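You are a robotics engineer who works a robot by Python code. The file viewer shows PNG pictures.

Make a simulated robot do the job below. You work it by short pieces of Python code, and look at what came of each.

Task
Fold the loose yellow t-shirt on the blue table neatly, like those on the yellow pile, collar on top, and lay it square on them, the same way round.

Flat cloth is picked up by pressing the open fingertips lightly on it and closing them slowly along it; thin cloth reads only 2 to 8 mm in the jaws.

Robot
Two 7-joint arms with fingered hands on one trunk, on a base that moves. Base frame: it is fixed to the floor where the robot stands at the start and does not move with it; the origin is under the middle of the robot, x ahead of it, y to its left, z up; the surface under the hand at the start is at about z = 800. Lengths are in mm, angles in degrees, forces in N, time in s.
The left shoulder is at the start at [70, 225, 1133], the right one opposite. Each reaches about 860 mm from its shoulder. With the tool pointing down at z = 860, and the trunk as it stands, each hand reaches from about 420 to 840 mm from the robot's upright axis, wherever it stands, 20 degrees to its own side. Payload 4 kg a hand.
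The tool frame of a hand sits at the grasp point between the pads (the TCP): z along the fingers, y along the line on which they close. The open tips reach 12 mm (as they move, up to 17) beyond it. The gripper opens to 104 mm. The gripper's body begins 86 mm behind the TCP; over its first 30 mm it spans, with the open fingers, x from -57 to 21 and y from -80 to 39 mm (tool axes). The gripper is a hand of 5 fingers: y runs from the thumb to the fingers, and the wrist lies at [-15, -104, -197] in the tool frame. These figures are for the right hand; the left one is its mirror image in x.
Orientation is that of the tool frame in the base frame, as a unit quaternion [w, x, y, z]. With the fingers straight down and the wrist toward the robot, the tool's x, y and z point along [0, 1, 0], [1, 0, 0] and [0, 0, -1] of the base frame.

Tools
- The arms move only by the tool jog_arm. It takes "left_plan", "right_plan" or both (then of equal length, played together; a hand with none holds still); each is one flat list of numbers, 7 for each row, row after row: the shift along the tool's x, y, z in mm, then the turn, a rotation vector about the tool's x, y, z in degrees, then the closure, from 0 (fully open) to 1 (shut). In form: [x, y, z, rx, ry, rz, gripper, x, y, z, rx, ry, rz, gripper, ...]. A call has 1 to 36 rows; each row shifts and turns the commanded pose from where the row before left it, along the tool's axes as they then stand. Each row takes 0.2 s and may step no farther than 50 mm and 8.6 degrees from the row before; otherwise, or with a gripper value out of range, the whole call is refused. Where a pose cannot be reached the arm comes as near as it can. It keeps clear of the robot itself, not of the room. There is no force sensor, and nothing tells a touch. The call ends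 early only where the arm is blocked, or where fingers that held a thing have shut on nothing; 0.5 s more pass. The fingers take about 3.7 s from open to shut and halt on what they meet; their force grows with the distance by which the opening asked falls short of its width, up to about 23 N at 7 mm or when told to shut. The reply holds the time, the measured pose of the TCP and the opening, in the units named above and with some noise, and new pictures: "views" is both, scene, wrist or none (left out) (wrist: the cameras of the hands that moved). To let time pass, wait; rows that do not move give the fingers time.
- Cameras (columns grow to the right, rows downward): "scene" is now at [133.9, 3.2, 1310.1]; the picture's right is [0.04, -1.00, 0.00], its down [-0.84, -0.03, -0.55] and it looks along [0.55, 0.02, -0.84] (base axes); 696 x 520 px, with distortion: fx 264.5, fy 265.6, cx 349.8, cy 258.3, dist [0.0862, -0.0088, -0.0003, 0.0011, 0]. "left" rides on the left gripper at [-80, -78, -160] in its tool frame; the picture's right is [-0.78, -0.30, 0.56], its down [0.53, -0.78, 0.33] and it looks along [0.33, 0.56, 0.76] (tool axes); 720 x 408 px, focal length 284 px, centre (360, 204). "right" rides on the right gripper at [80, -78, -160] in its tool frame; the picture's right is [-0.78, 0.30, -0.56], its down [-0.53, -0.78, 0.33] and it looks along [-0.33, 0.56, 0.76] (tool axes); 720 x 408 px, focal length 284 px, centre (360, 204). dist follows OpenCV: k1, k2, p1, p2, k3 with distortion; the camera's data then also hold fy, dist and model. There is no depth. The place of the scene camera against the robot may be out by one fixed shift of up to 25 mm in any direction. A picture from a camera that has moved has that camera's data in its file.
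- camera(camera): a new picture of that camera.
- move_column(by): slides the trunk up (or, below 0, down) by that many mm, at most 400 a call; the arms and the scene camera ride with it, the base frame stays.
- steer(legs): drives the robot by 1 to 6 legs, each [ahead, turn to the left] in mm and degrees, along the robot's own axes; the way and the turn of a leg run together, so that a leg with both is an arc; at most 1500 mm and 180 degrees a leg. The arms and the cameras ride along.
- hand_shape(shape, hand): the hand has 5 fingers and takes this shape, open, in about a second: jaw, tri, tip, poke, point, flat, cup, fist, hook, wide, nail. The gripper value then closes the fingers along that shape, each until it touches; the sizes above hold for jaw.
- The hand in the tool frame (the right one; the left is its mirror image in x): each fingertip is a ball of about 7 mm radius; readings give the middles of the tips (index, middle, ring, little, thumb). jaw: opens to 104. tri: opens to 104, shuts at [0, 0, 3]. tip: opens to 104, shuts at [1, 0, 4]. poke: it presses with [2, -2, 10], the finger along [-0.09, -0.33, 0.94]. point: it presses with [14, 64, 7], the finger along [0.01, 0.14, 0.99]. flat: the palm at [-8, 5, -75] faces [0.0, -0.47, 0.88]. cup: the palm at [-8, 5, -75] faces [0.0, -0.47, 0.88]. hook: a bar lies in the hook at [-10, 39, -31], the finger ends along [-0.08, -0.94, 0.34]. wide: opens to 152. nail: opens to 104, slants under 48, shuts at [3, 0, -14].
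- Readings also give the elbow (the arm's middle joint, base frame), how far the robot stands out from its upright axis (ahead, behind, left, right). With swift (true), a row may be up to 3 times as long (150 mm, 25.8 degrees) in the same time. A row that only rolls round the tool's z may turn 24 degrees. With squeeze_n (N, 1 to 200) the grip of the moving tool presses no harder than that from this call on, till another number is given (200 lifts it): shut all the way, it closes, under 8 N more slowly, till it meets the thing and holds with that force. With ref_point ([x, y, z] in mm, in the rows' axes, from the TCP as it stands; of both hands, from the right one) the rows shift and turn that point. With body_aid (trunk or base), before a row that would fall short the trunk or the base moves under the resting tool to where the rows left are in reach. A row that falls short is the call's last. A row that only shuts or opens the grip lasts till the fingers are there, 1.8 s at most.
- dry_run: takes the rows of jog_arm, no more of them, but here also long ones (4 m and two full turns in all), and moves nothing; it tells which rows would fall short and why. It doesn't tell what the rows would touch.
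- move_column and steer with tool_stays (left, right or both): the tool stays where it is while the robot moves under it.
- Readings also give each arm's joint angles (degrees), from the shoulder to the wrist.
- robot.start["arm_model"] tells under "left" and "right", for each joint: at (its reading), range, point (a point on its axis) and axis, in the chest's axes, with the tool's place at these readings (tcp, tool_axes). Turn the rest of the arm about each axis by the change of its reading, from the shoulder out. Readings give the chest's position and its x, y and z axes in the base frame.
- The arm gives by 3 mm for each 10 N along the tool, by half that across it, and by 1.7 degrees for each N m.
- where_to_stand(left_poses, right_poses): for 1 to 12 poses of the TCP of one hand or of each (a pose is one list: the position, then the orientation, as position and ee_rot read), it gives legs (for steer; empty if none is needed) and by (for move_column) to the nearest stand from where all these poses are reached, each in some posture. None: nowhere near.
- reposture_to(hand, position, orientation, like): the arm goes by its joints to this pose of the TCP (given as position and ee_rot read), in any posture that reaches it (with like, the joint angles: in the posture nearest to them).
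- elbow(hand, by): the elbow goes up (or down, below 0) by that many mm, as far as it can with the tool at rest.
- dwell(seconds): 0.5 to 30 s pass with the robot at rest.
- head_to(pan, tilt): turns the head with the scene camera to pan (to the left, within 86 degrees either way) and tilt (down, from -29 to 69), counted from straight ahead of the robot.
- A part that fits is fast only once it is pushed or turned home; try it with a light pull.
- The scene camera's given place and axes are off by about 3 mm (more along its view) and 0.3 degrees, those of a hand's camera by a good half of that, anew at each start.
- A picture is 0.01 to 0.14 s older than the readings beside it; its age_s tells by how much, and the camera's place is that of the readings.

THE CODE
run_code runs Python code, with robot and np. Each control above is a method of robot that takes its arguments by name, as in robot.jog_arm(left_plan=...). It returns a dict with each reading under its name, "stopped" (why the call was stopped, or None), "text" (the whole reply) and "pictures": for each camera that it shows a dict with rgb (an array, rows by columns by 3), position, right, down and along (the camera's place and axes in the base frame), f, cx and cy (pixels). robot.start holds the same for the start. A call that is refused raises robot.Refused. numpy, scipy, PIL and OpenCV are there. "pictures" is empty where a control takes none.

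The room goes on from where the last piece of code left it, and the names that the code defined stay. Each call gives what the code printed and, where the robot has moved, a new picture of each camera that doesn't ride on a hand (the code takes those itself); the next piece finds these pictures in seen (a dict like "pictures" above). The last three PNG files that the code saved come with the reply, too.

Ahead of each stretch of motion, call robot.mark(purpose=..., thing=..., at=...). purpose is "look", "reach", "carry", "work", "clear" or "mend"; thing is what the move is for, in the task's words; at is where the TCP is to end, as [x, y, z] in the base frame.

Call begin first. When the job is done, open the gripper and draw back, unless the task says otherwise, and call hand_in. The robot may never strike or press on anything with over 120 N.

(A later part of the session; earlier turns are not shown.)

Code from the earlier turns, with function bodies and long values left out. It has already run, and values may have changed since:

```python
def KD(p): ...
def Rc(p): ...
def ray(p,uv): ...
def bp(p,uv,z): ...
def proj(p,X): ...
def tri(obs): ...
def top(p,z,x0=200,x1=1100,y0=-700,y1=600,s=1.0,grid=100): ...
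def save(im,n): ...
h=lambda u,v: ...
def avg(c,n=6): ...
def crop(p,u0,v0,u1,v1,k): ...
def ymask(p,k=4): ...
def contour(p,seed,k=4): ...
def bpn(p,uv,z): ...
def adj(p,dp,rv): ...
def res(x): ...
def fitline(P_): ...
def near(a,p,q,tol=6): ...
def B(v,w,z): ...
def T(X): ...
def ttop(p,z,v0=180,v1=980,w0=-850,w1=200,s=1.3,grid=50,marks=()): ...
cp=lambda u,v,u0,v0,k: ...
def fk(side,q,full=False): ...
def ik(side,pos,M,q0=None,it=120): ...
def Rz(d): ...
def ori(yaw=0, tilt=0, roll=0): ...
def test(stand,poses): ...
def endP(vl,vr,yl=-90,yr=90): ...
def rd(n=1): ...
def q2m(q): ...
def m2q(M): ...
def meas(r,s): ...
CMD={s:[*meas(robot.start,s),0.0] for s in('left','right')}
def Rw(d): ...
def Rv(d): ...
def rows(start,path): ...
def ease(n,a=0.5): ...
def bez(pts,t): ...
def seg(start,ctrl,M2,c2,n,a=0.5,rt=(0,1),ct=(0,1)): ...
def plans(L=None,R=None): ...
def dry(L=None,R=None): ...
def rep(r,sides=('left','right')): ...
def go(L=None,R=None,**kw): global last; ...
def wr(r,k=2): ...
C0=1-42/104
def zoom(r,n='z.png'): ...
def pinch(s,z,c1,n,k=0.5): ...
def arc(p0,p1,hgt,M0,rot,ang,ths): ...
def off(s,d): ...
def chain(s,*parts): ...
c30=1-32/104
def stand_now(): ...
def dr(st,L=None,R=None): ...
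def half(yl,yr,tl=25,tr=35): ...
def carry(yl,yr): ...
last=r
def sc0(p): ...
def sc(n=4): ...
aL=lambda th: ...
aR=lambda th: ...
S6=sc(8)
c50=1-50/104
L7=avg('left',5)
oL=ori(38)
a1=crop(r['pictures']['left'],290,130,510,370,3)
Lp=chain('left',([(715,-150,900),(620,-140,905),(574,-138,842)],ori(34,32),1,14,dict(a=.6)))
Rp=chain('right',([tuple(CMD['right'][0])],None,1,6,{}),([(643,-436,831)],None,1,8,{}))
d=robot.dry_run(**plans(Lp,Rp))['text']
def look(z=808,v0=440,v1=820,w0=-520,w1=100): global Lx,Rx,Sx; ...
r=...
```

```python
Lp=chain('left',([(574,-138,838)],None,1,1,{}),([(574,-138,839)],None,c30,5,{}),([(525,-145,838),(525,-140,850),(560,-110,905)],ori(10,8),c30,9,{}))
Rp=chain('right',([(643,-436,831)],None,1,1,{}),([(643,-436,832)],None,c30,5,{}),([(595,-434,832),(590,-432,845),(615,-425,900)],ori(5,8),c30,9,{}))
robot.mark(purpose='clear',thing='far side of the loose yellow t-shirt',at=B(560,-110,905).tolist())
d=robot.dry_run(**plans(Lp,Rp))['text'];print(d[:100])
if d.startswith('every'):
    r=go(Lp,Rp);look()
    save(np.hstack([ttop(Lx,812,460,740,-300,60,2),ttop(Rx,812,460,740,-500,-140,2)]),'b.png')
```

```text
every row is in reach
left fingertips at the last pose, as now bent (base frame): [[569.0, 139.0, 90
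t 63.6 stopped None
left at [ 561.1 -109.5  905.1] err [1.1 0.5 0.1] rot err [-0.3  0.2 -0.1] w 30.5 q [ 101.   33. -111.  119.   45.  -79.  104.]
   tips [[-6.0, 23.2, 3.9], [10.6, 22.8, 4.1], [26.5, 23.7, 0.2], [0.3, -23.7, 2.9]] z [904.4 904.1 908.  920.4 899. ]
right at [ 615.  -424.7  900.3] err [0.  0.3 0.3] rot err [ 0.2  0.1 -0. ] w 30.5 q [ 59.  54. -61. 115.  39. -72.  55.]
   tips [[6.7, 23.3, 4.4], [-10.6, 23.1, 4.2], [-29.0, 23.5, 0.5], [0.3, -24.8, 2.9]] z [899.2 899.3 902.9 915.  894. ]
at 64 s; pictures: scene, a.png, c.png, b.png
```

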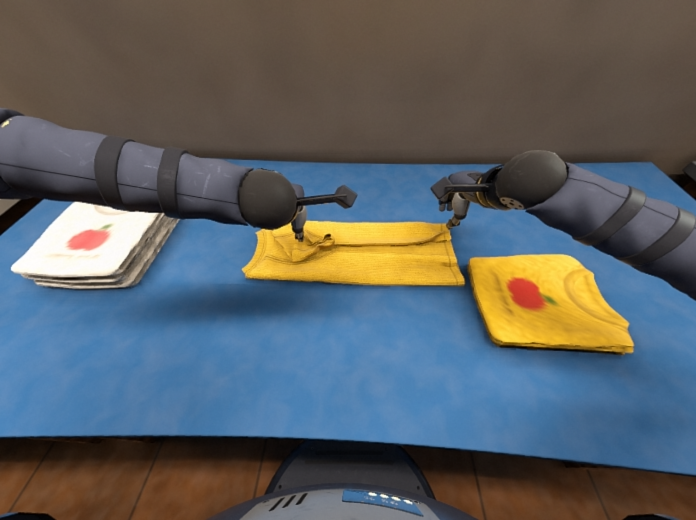

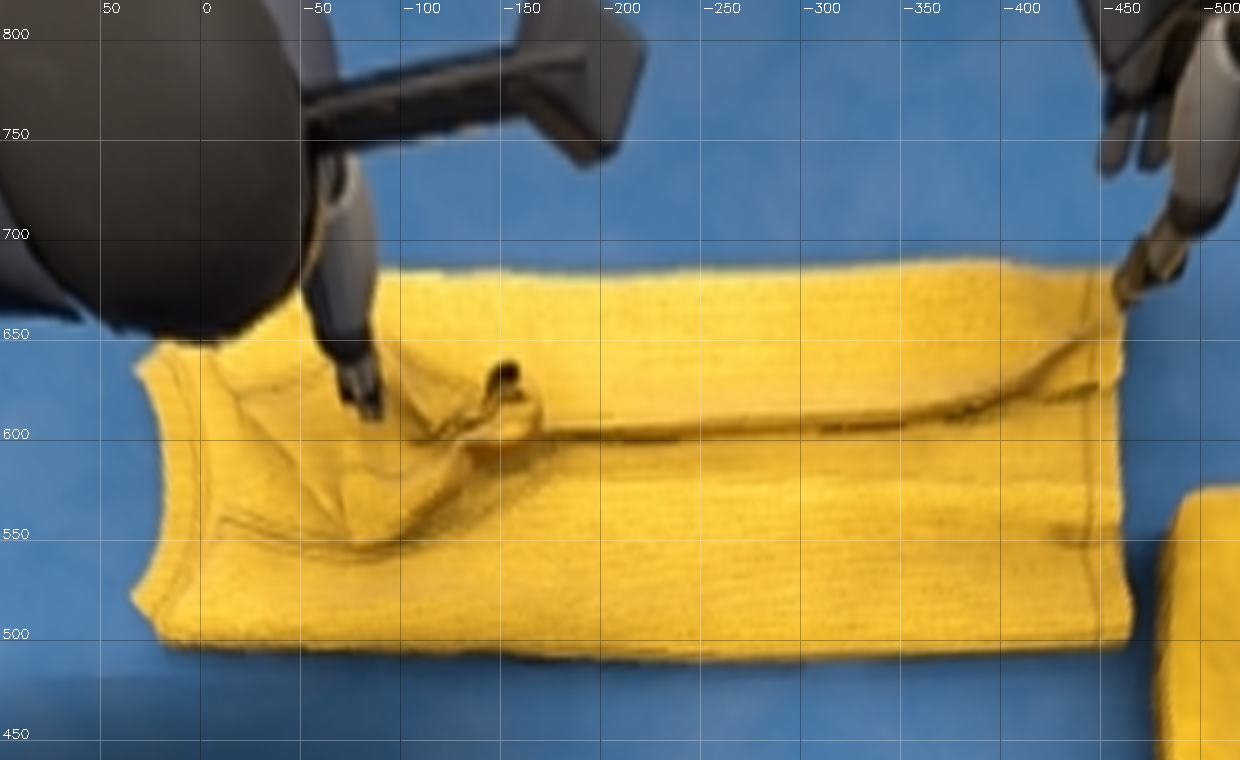

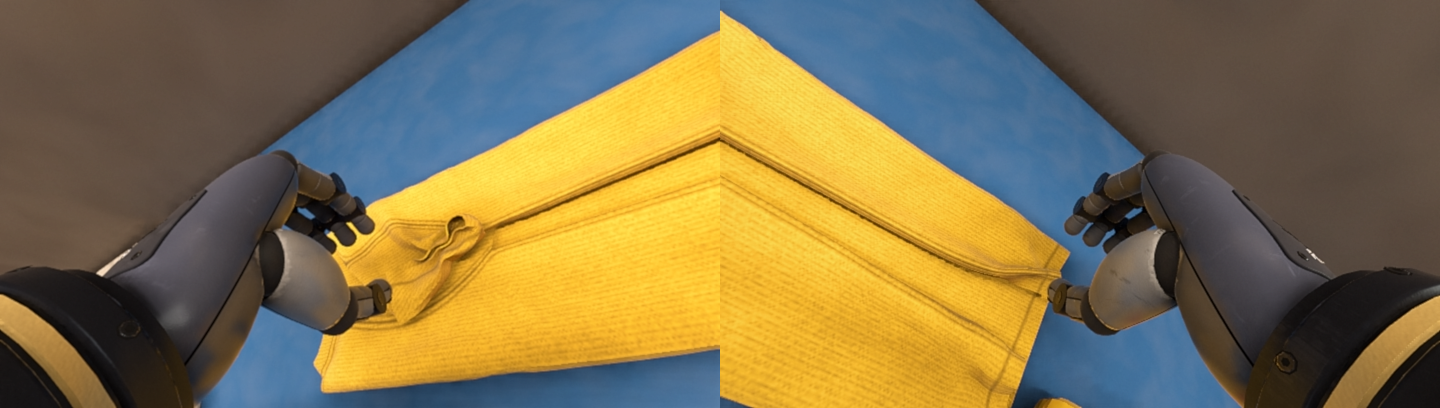

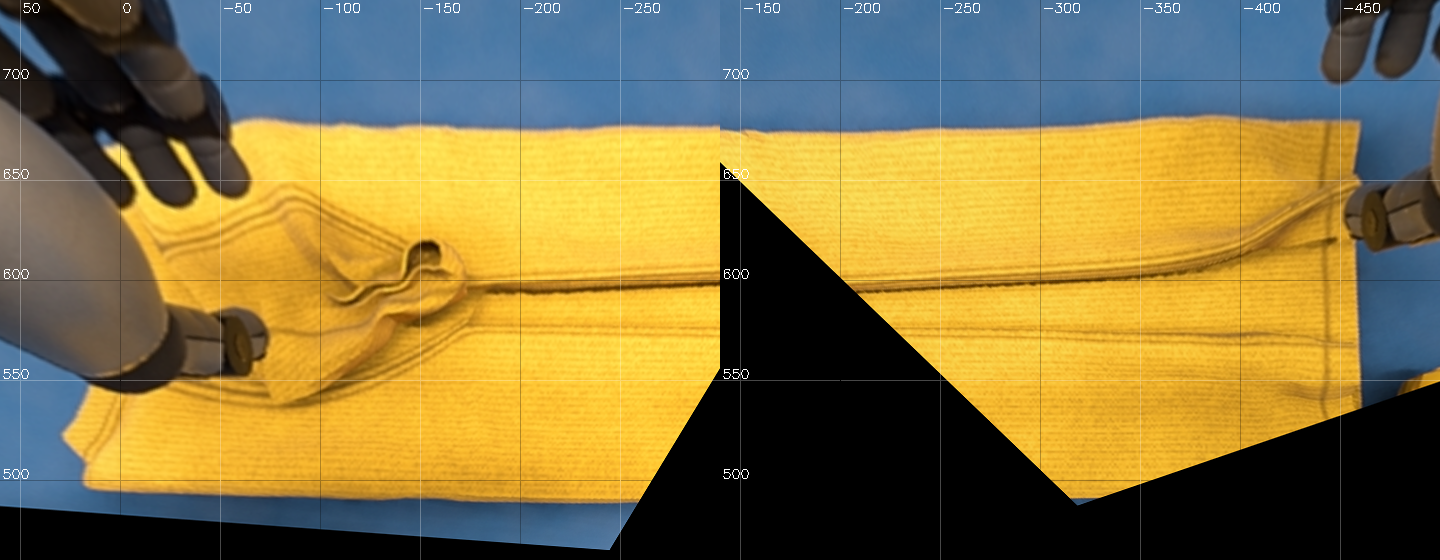

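```python
oL=ori(18,-25);oR=ori(3,-22,3)
def tcp_for(M,pt,loc): return np.array(pt,float)-M@np.array(loc,float)
fL=lambda *p:tuple(tcp_for(oL,p,(2.5,28,4)));fR=lambda *p:tuple(tcp_for(oR,p,(-2.5,28,4)))
Lp=chain('left',([fL(634,-128,885),fL(632,-129,860),fL(630,-130,824)],oL,C0,8,dict(rt=(0,.75),ct=(0,.3))),([fL(535,-142,822)],None,C0,8,dict(a=.2)),([fL(505,-145,825),fL(515,-130,890)],ori(5,-10),C0,5,{}))
Rp=chain('right',([fR(668,-434,885),fR(666,-434,860),fR(662,-434,820)],oR,C0,8,dict(rt=(0,.75),ct=(0,.3))),([fR(605,-434,817.5)],None,C0,8,dict(a=.2)),([fR(580,-434,820),fR(610,-420,890)],ori(5,-8),C0,5,{}))
robot.mark(purpose='work',thing='smooth the far sleeve and hem corner of the loose yellow t-shirt',at=B(*Lp[-1][0]).tolist())
d=robot.dry_run(**plans(Lp,Rp))['text'];print(d[:300])
if d.startswith('every'):
    r=go(Lp,Rp);look()
    save(np.hstack([ttop(Lx,812,460,740,-300,60,2),ttop(Rx,812,460,740,-500,-140,2)]),'b.png')
```

```text
every row is in reach
left fingertips at the last pose, as now bent (base frame): [[528.0, 89.0, 898.0], [520.0, 104.0, 898.0], [513.0, 118.0, 902.0], [509.0, 134.0, 913.0], [486.0, 71.0, 907.0]]
right fingertips at the last pose, as now bent (base frame): [[724.0, -115.0, 898.0], [732.0, -130.0, 89
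t 68.2 stopped None
left at [ 493.6 -139.5  905.4] err [ 0.4  0.2 -0.1] rot err [ 0.1 -0.  -0.2] w 40.3 q [ 102.   32. -106.  120.   66.  -78.   95.]
   tips [[-5.9, 28.2, 4.1], [11.0, 27.7, 3.6], [27.5, 28.5, 1.0], [-0.1, -29.3, 3.7]] z [896.5 897.1 899.5 912.1 906.8]
right at [ 585.  -418.9  904.7] err [-0.5  0.1  0.4] rot err [ 0.2  0.4 -0. ] w 41.2 q [ 64.  49. -60. 110.  55. -86.  50.]
   tips [[5.6, 28.7, 4.0], [-10.4, 27.9, 4.5], [-28.1, 28.1, -0.2], [0.5, -29.6, 3.4]] z [896.6 896.2 900.7 912.4 905.6]
at 68 s; pictures: scene, a.png, c.png, b.png
```

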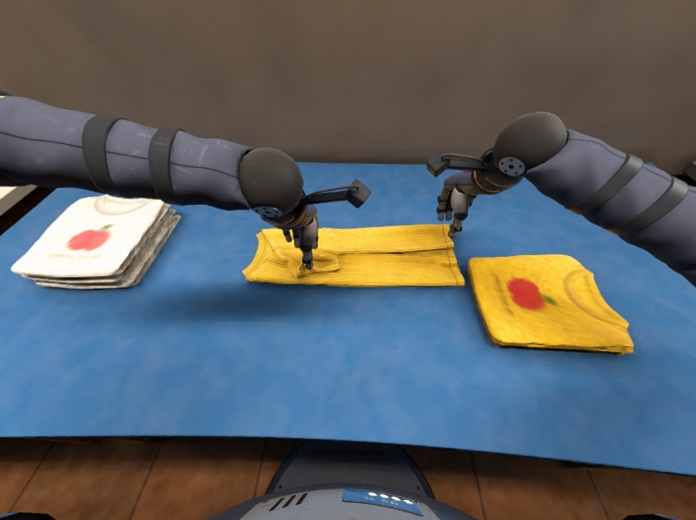

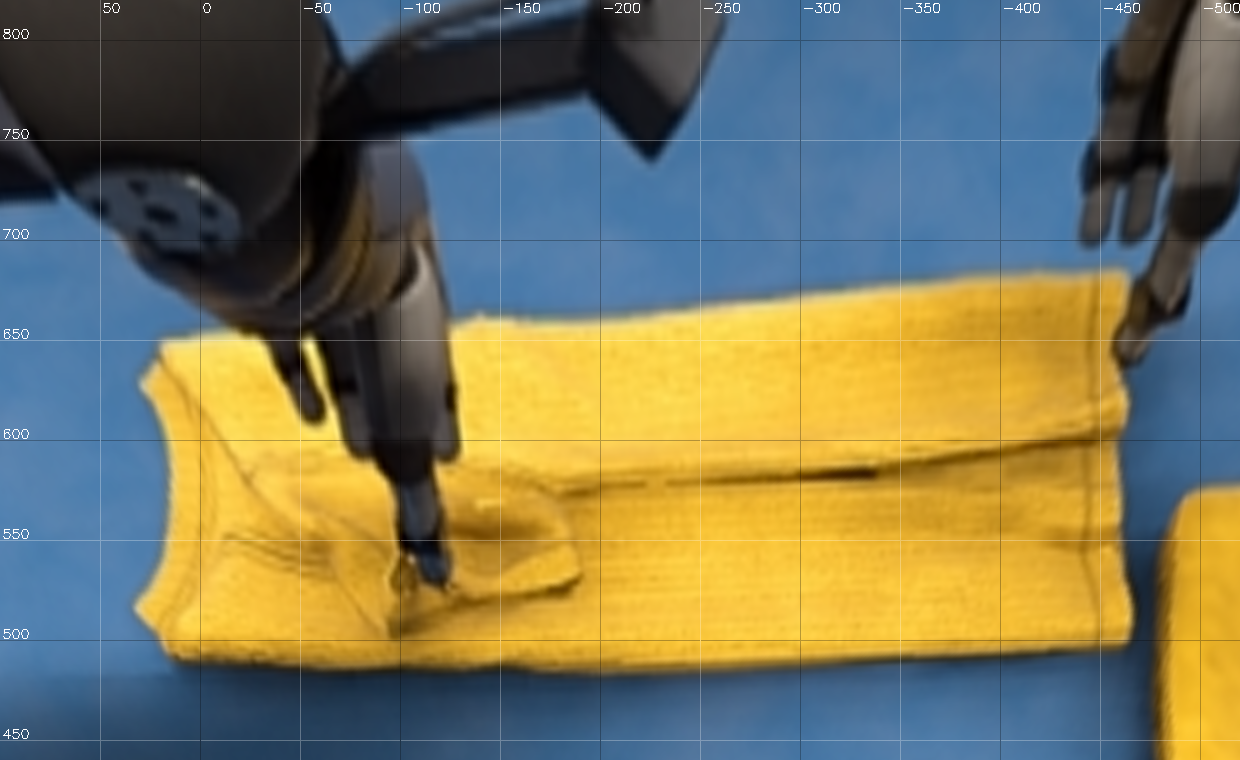

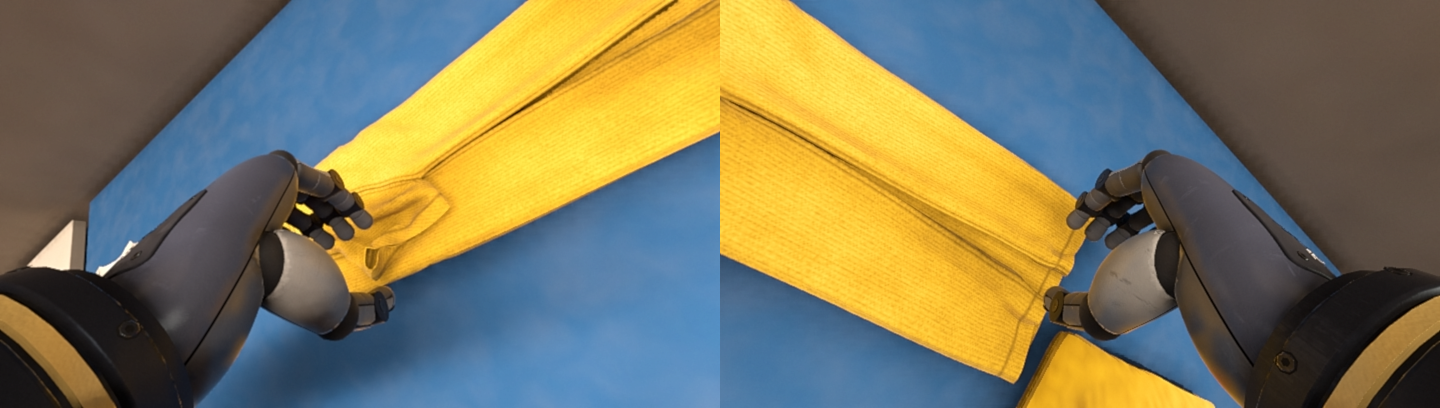

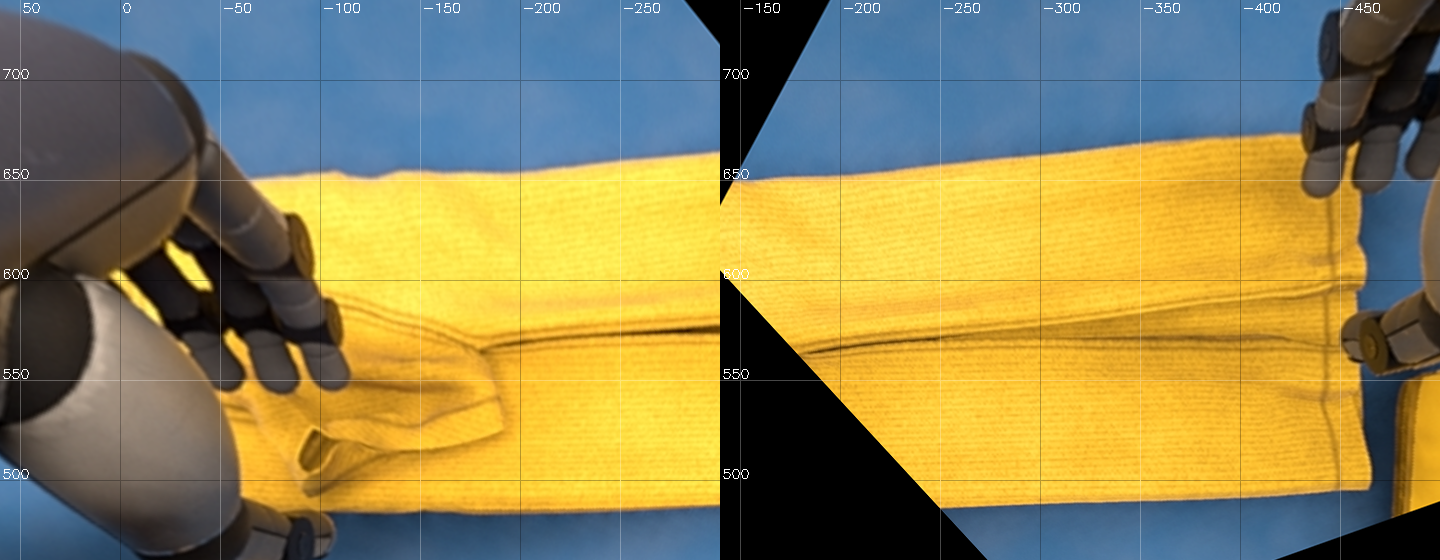

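```python
print(last['t'], CMD['left'][0], CMD['right'][0])
S8=sc(8);L8,R8=avg('left',5),avg('right',5)
save(crop(S8,235,210,365,300,11),'a.png');save(crop(L8,290,120,500,320,6),'b.png')
save(np.hstack([ttop(p,818,450,690,-220,50,2.6) for p in(L8,S8)]),'c.png')
```

```text
68.2 [ 493.24567995 -139.69706262  905.45854248] [ 585.49799497 -418.99372679  904.31394998]
at 68 s; pictures: a.png, b.png, c.png
```

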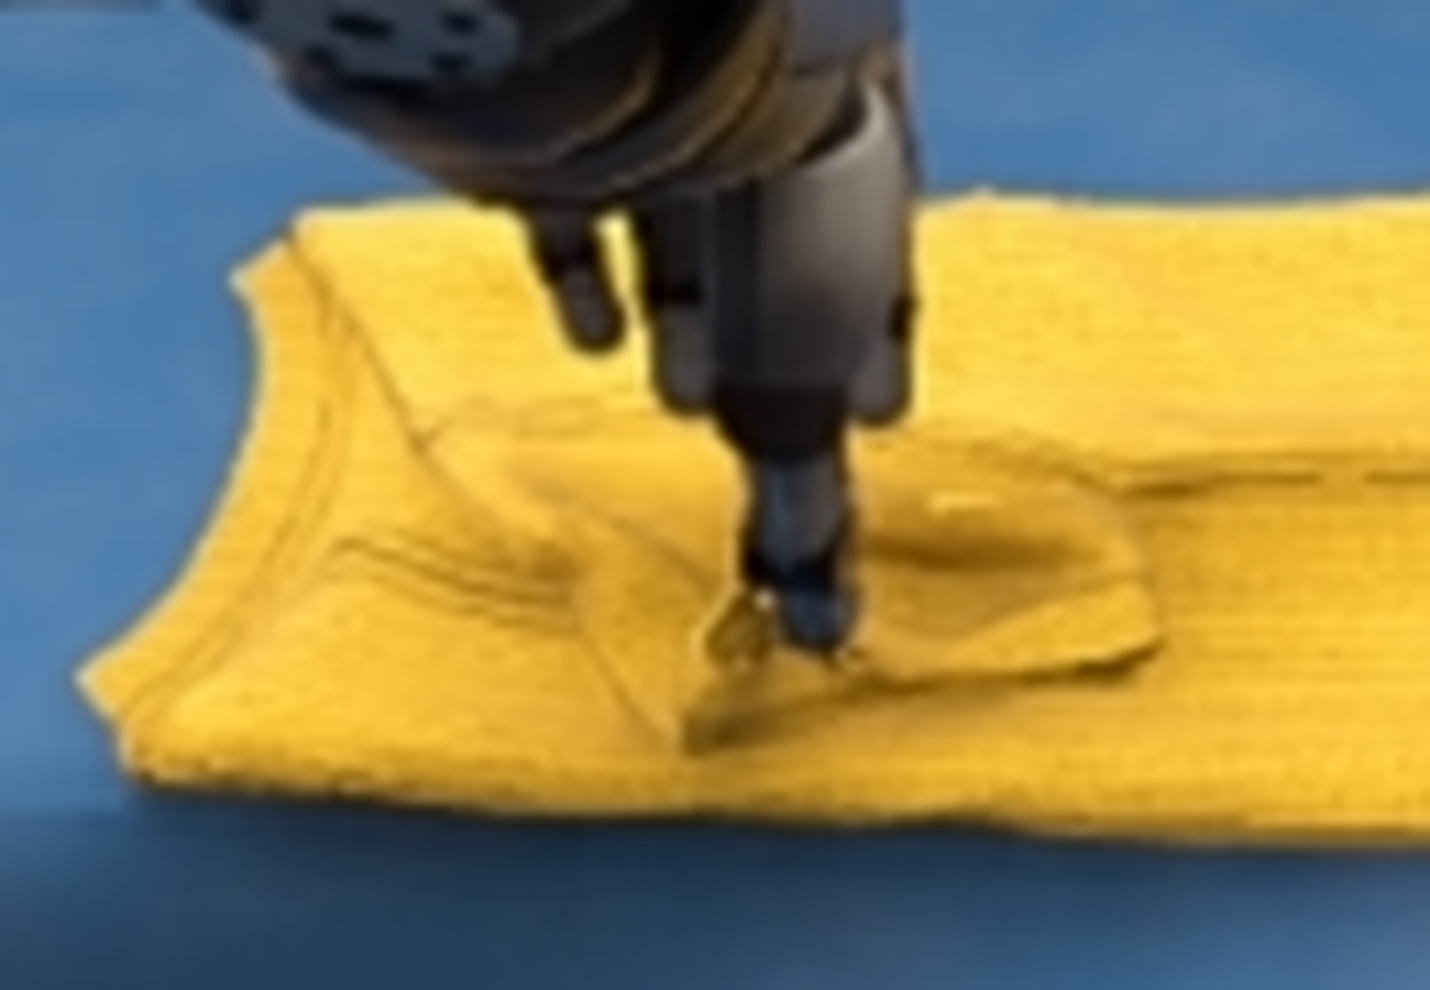

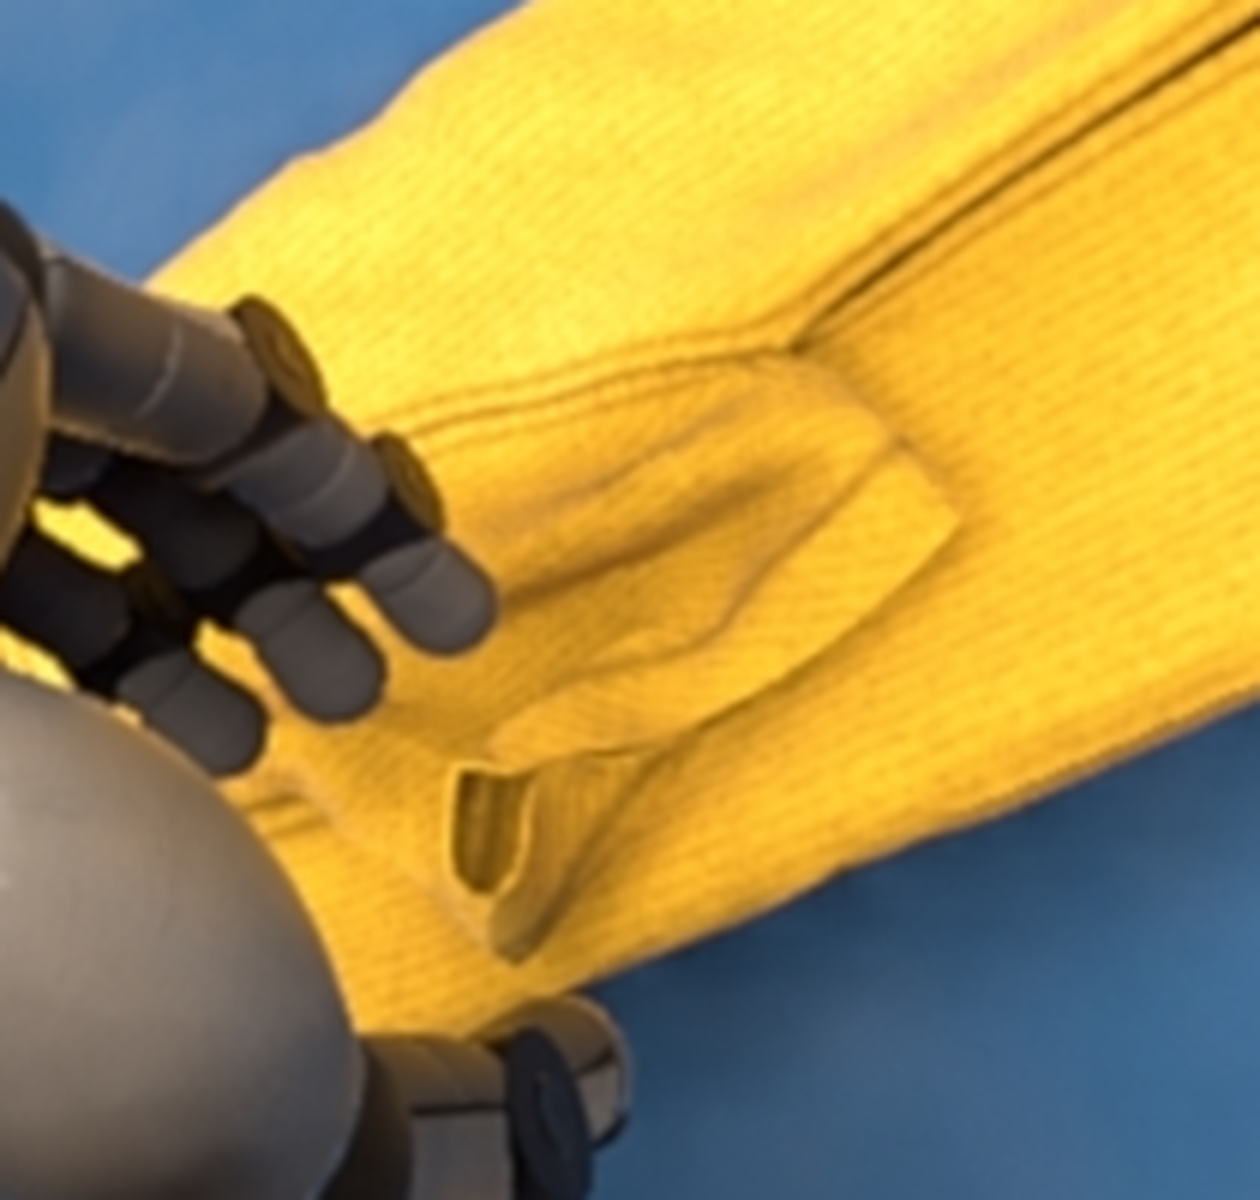

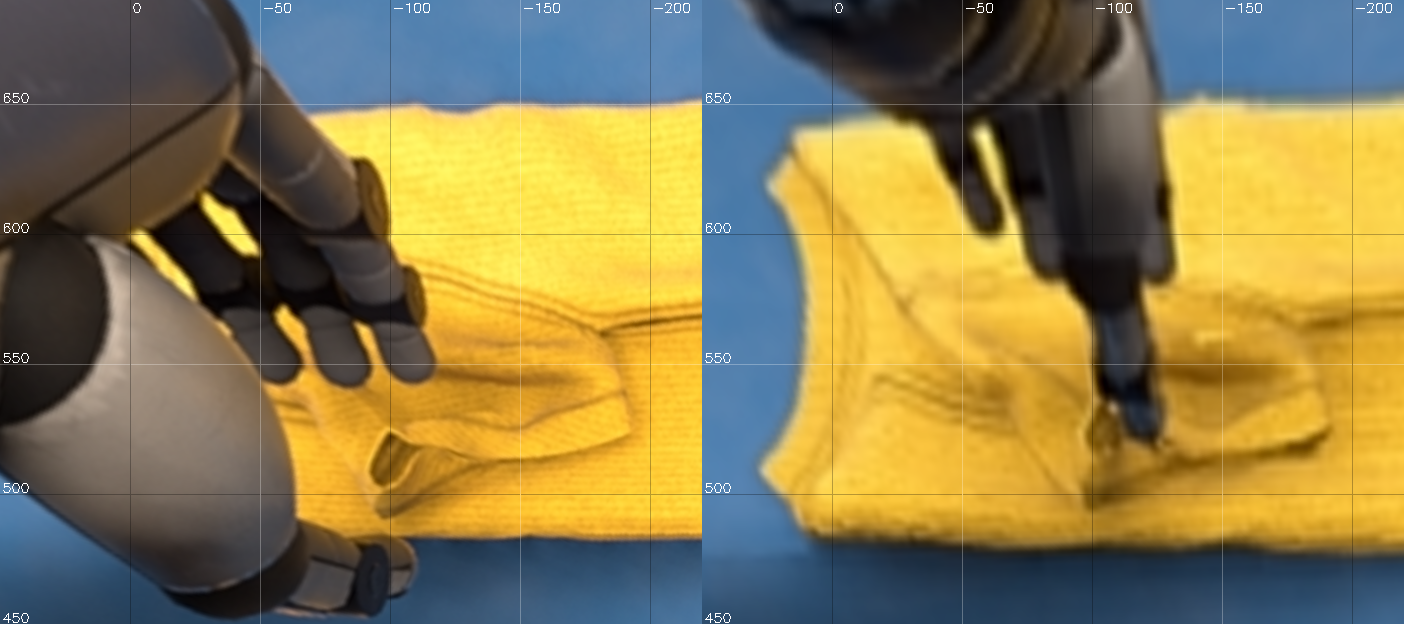

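```python
oL=ori(15)
Lp=chain('left',([(511,-110,895),(511,-110,870),(511,-110,828)],oL,C0,6,dict(rt=(0,.6))))
robot.mark(purpose='mend',thing='far sleeve of the loose yellow t-shirt',at=B(511,-110,828).tolist())
r=go(Lp,None,views='wrist');a1=crop(r['pictures']['left'],290,130,510,370,3)
save(a1,'z.png');save(crop(sc(),235,210,365,300,8),'a.png')
```

```text
t 69.8 stopped None
left at [ 512.  -109.9  828.1] err [1.  0.1 0.1] rot err [-0.2 -0.1 -0. ] w 40.3 q [  94.   31. -115.  121.   44.  -80.  114.]
   tips [[-5.9, 28.2, 4.1], [11.0, 27.7, 3.6], [27.5, 28.5, 1.0], [-0.1, -29.3, 3.7]] z [824.1 824.5 827.  839.9 824.4]
at 71 s; pictures: scene, z.png, a.png
```

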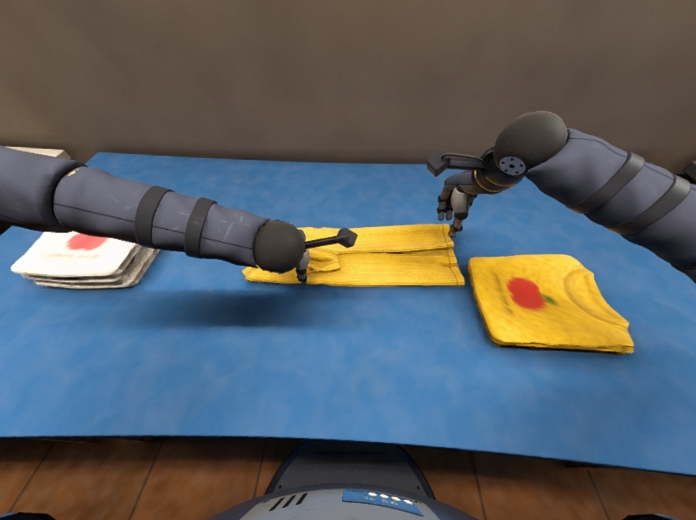

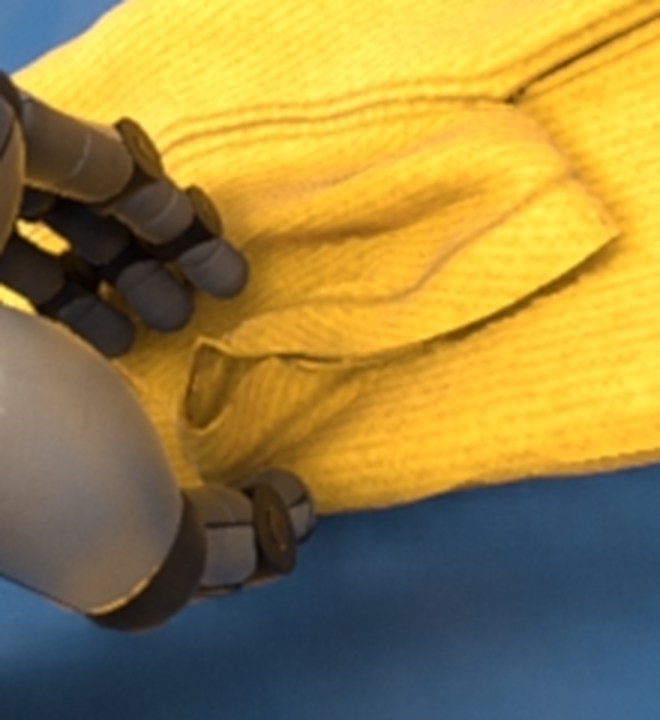

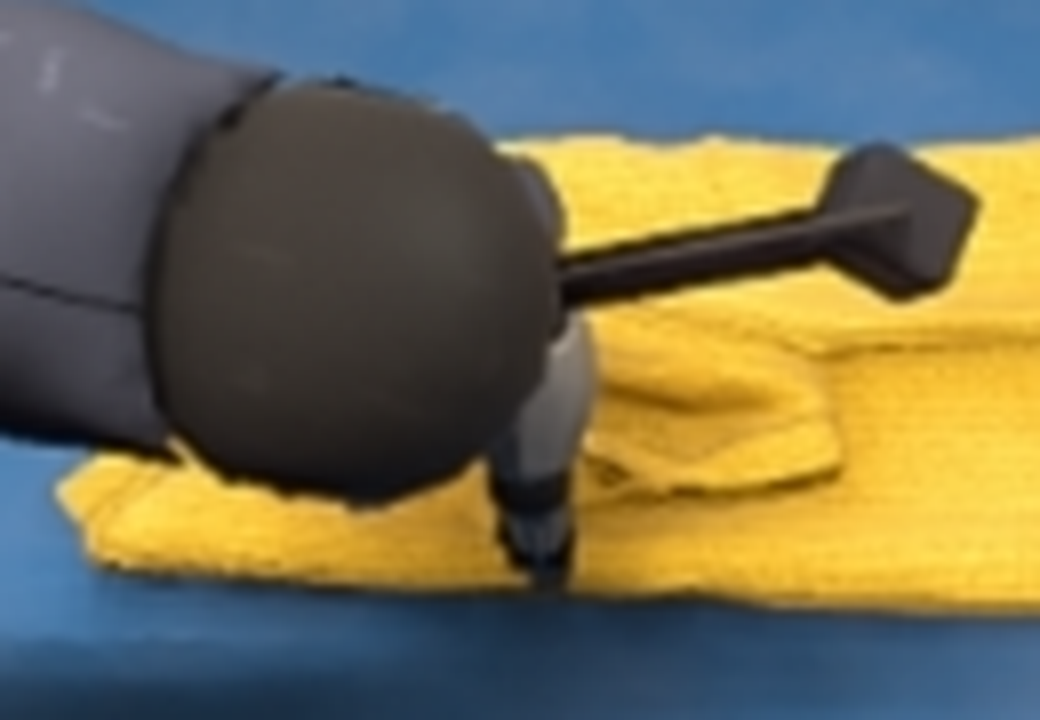

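```python
Lp=chain('left',([(511,-104,827.5)],None,1,11,dict(a=0)))
r=go(Lp+[Lp[-1]],None,views='wrist');save(crop(r['pictures']['left'],290,130,510,370,3),'z.png')
```

```text
t 74.1 stopped None
left at [ 511.  -104.3  827.7] err [ 0.  -0.3  0.2] rot err [-0.1 -0.1 -0. ] w 5.9 q [  94.   32. -116.  121.   44.  -80.  113.]
   tips [[-8.2, 11.2, 4.0], [11.1, 9.2, 3.0], [27.3, 6.9, -0.1], [-0.6, 0.2, -0.5]] z [823.7 824.7 827.8 838.9 828.2]
at 74 s; pictures: scene, z.png
```

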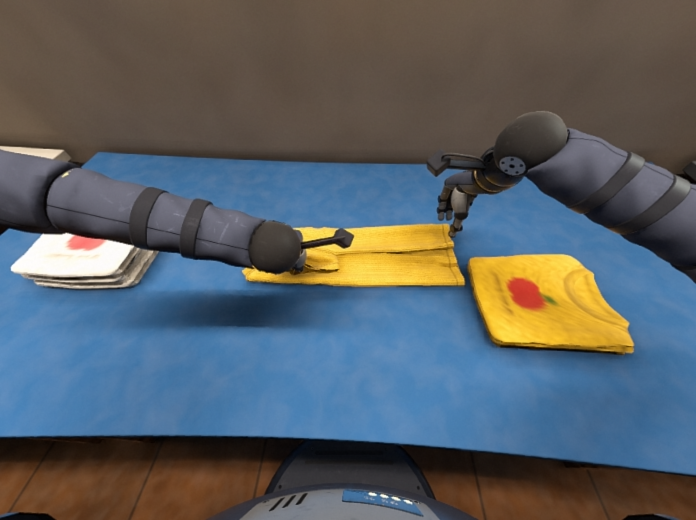

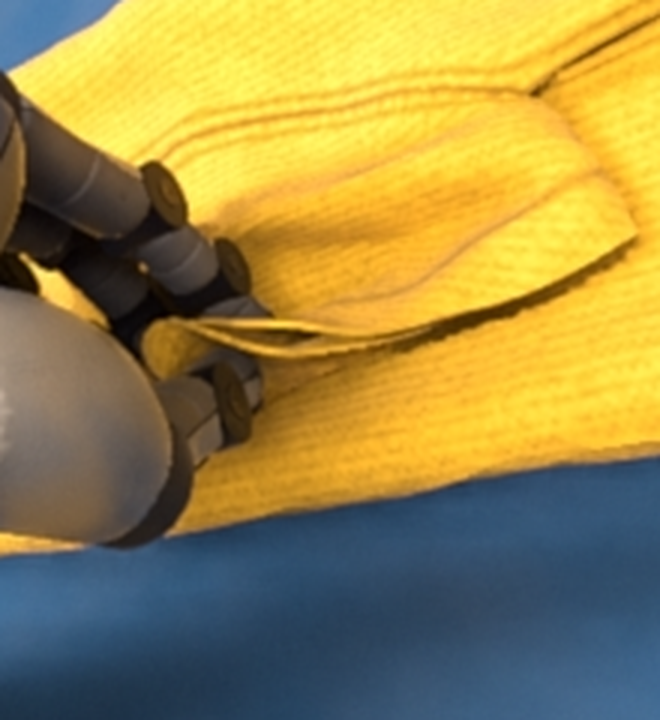

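```python
Lp=chain('left',([(560,-100,905),(625,-96,1005),(698,-95,945)],ori(5),1,15,dict(a=.6)))
print(np.round([p[0] for p in Lp]))
robot.mark(purpose='mend',thing='far fold of the loose yellow t-shirt',at=B(698,-95,945).tolist())
r=go(Lp,None);look()
```

```text
[[ 516. -104.  835.]
 [ 522. -103.  845.]
 [ 530. -102.  858.]
 [ 540. -102.  872.]
 [ 552. -101.  888.]
 [ 564. -100.  905.]
 [ 578.  -99.  921.]
 [ 594.  -98.  937.]
 [ 611.  -98.  950.]
 [ 630.  -97.  959.]
 [ 649.  -96.  963.]
 [ 666.  -96.  962.]
 [ 681.  -95.  956.]
 [ 691.  -95.  950.]
 [ 698.  -95.  945.]]
t 78.0 stopped None
left at [698.4 -95.4 945. ] err [ 0.4 -0.4  0. ] rot err [-0.1 -0.1  0.2] w 3.1 q [ 102.   26. -106.   83.   67.  -63.   68.]
   tips [[-6.9, 11.2, 4.3], [10.8, 9.1, 4.4], [26.8, 4.1, 0.4], [0.2, -0.1, 0.6]] z [940.7 940.6 944.6 957.2 944.4]
at 79 s; pictures: scene, a.png, c.png
```

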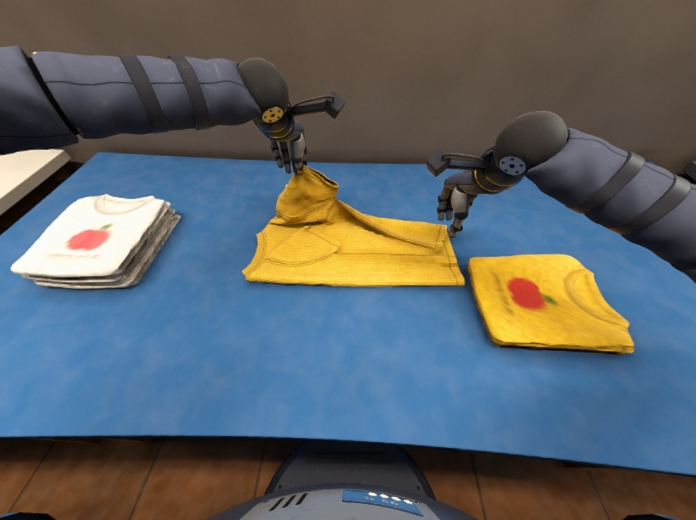

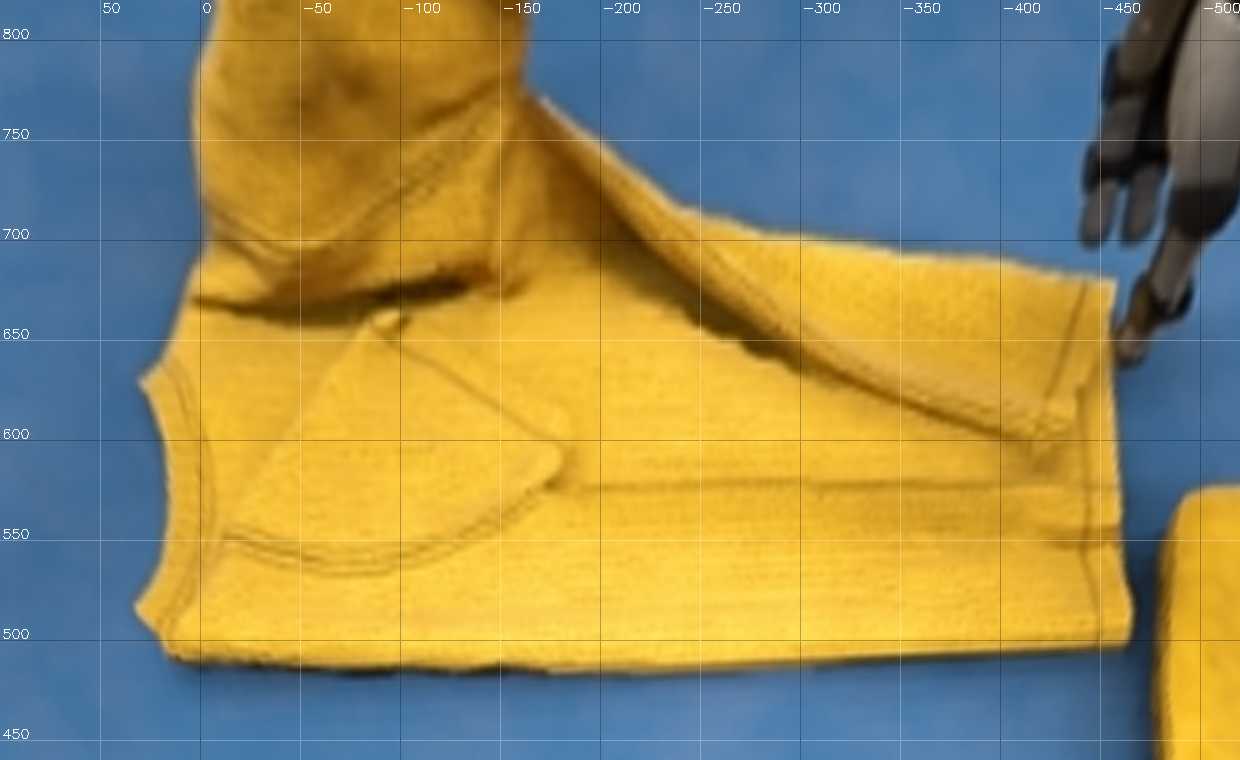

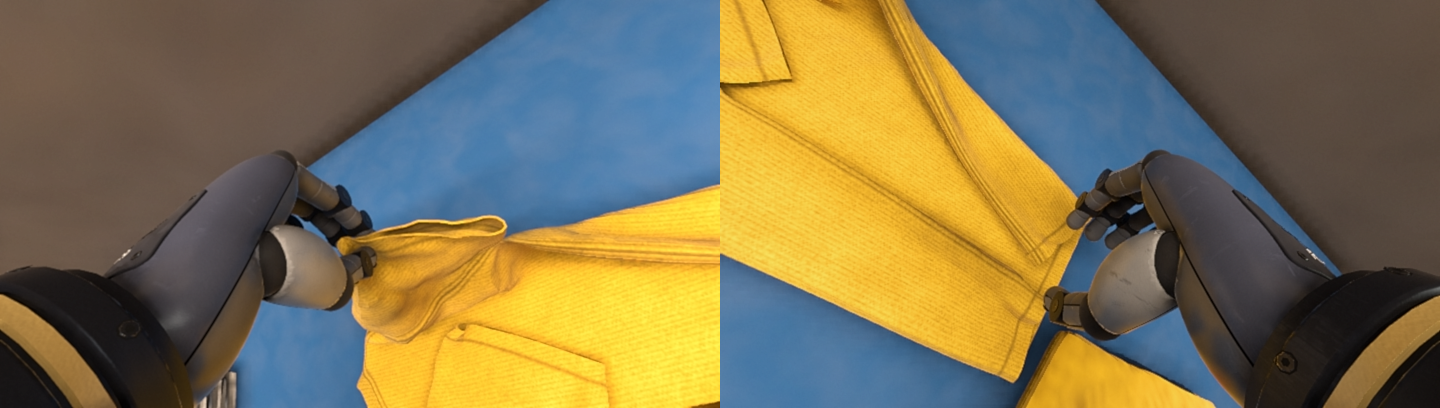

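```python
Lp=chain('left',([(665,-95,965),(580,-96,925),(541,-97,841)],ori(12,35),1,14,dict(a=.6)))
print(np.round([p[0] for p in Lp]))
robot.mark(purpose='mend',thing='far fold of the loose yellow t-shirt',at=B(541,-97,841).tolist())
d=robot.dry_run(**plans(Lp))['text'];print(d[:100])
if d.startswith('every'):
    r=go(Lp,None);look()
    save(np.hstack([ttop(Lx,812,460,740,-300,60,2),ttop(Rx,812,460,740,-500,-140,2)]),'b.png')
```

```text
[[691. -95. 948.]
 [680. -95. 950.]
 [667. -95. 949.]
 [652. -95. 946.]
 [636. -95. 939.]
 [620. -96. 931.]
 [604. -96. 920.]
 [590. -96. 908.]
 [577. -96. 895.]
 [566. -96. 882.]
 [557. -97. 869.]
 [549. -97. 857.]
 [544. -97. 848.]
 [541. -97. 841.]]
every row is in reach
left fingertips at the last pose, as now bent (base frame): [[545.0, 143.0, 84
t 81.7 stopped None
left at [541.  -97.8 841.8] err [-0.  -0.8  0.8] rot err [-0.4  0.1 -0.1] w 3.1 q [  86.   27. -126.  124.    2. -102.  126.]
   tips [[-6.9, 11.2, 4.3], [10.8, 9.1, 4.4], [26.8, 4.1, 0.4], [0.2, -0.1, 0.6]] z [844.7 843.3 843.6 854.8 841.2]
at 82 s; pictures: scene, a.png, c.png, b.png
```

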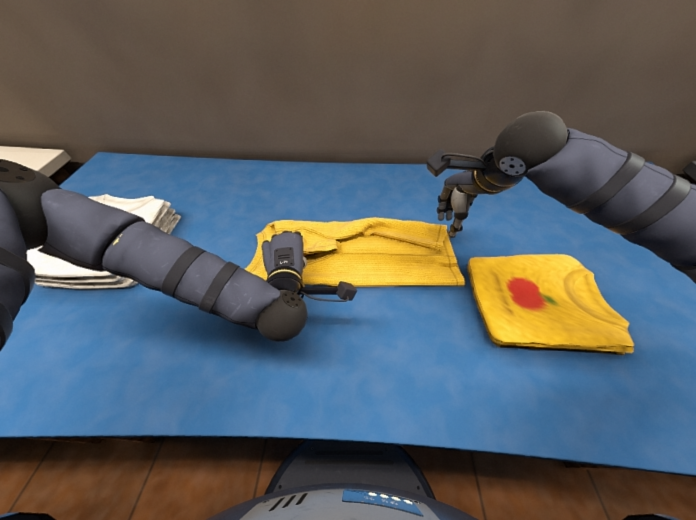

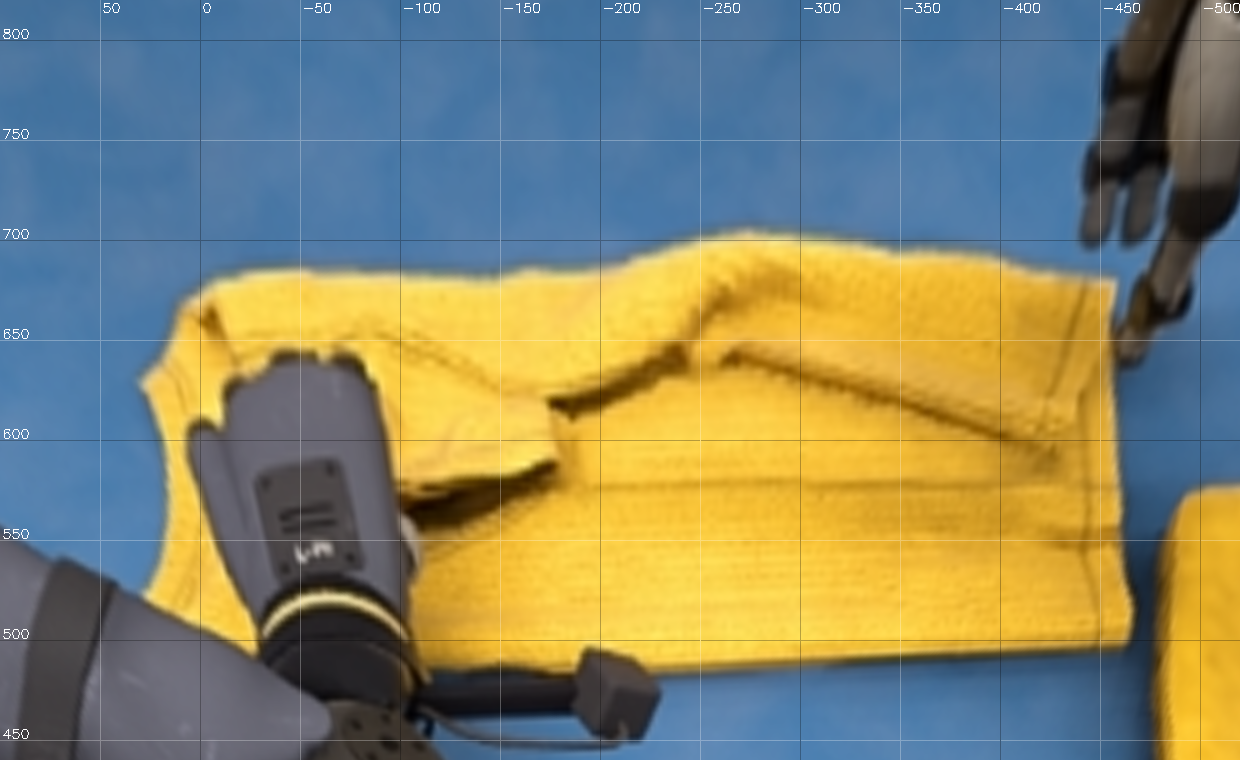

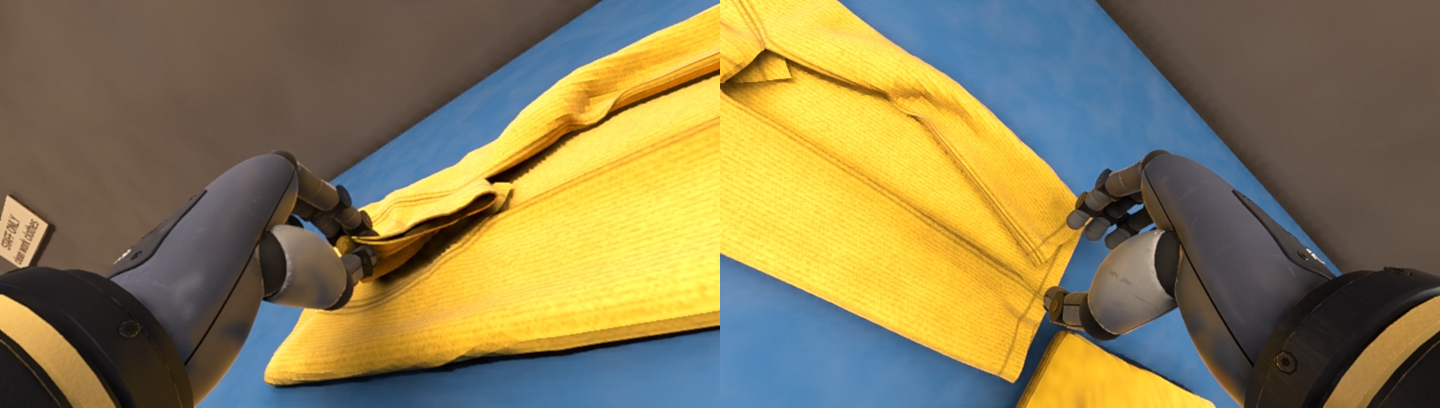

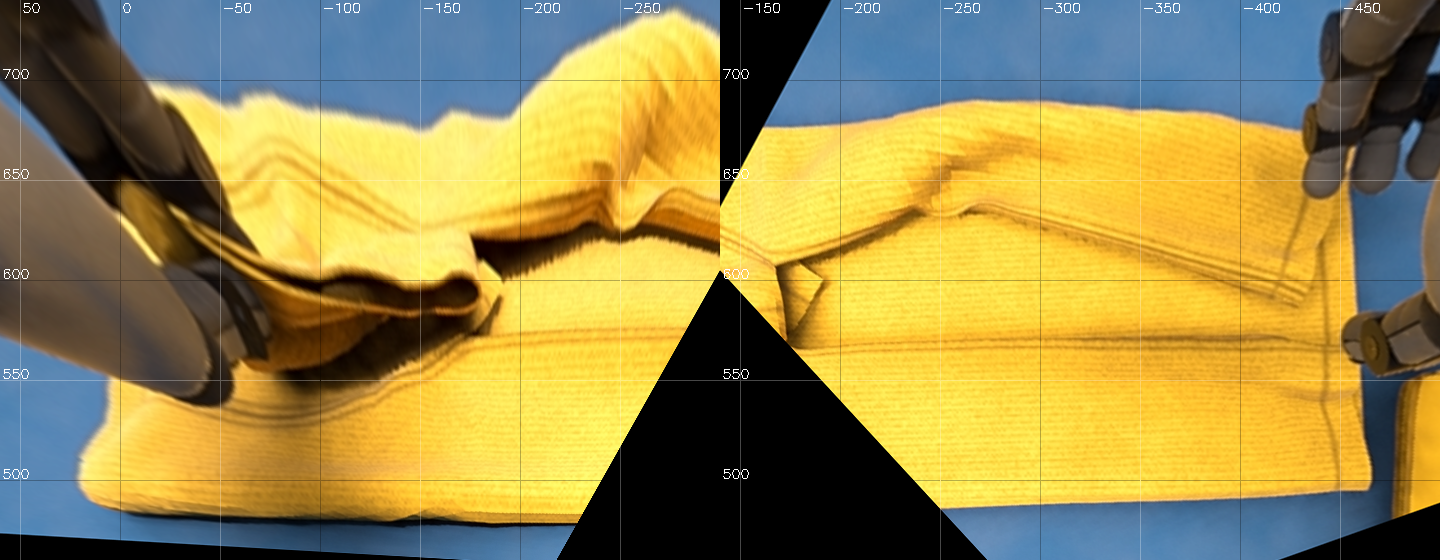

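```python
oR=ori(68,-15,3)
fR=lambda *p:tuple(tcp_for(oR,p,(-2.5,28,4)))
Rp=chain('right',([fR(650,-260,905),fR(654,-215,880),fR(652,-222,821)],oR,C0,12,dict(rt=(0,.85),a=.3)),([fR(634,-300,817),fR(622,-432,816.5)],None,C0,11,dict(a=.2)),([fR(620,-455,818),fR(630,-440,885)],ori(55,-5),C0,5,{}))
robot.mark(purpose='mend',thing='smooth the far flap of the loose yellow t-shirt',at=B(*Rp[-1][0]).tolist())
a_=np.array(plans(None,Rp)['right_plan']).reshape(-1,7);print(np.linalg.norm(a_[:,3:6],axis=1).max())
d=robot.dry_run(**plans(None,Rp))['text'];print(d[:200])
if d.startswith('every'):
    r=go(None,Rp);look()
    save(np.hstack([ttop(Lx,812,460,740,-300,60,2),ttop(Rx,812,460,740,-500,-140,2)]),'b.png')
```

```text
7.056363494360106
every row is in reach
right fingertips at the last pose, as now bent (base frame): [[755.0, -130.0, 890.0], [772.0, -132.0, 890.0], [788.0, -135.0, 894.0], [804.0, -135.0, 906.0], [751.0, -186.0, 896.
t 88.1 stopped None
right at [ 617.8 -463.4  896.8] err [-0.4 -0.2  0.6] rot err [0.  0.2 0.1] w 41.7 q [ 63.  52. -56.  90.  86. -72. -22.]
   tips [[5.6, 28.7, 4.0], [-10.4, 27.9, 4.5], [-28.2, 28.9, 0.4], [0.5, -29.6, 3.4]] z [890.3 889.8 893.8 906.3 896. ]
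at 88 s; pictures: scene, a.png, c.png, b.png
```

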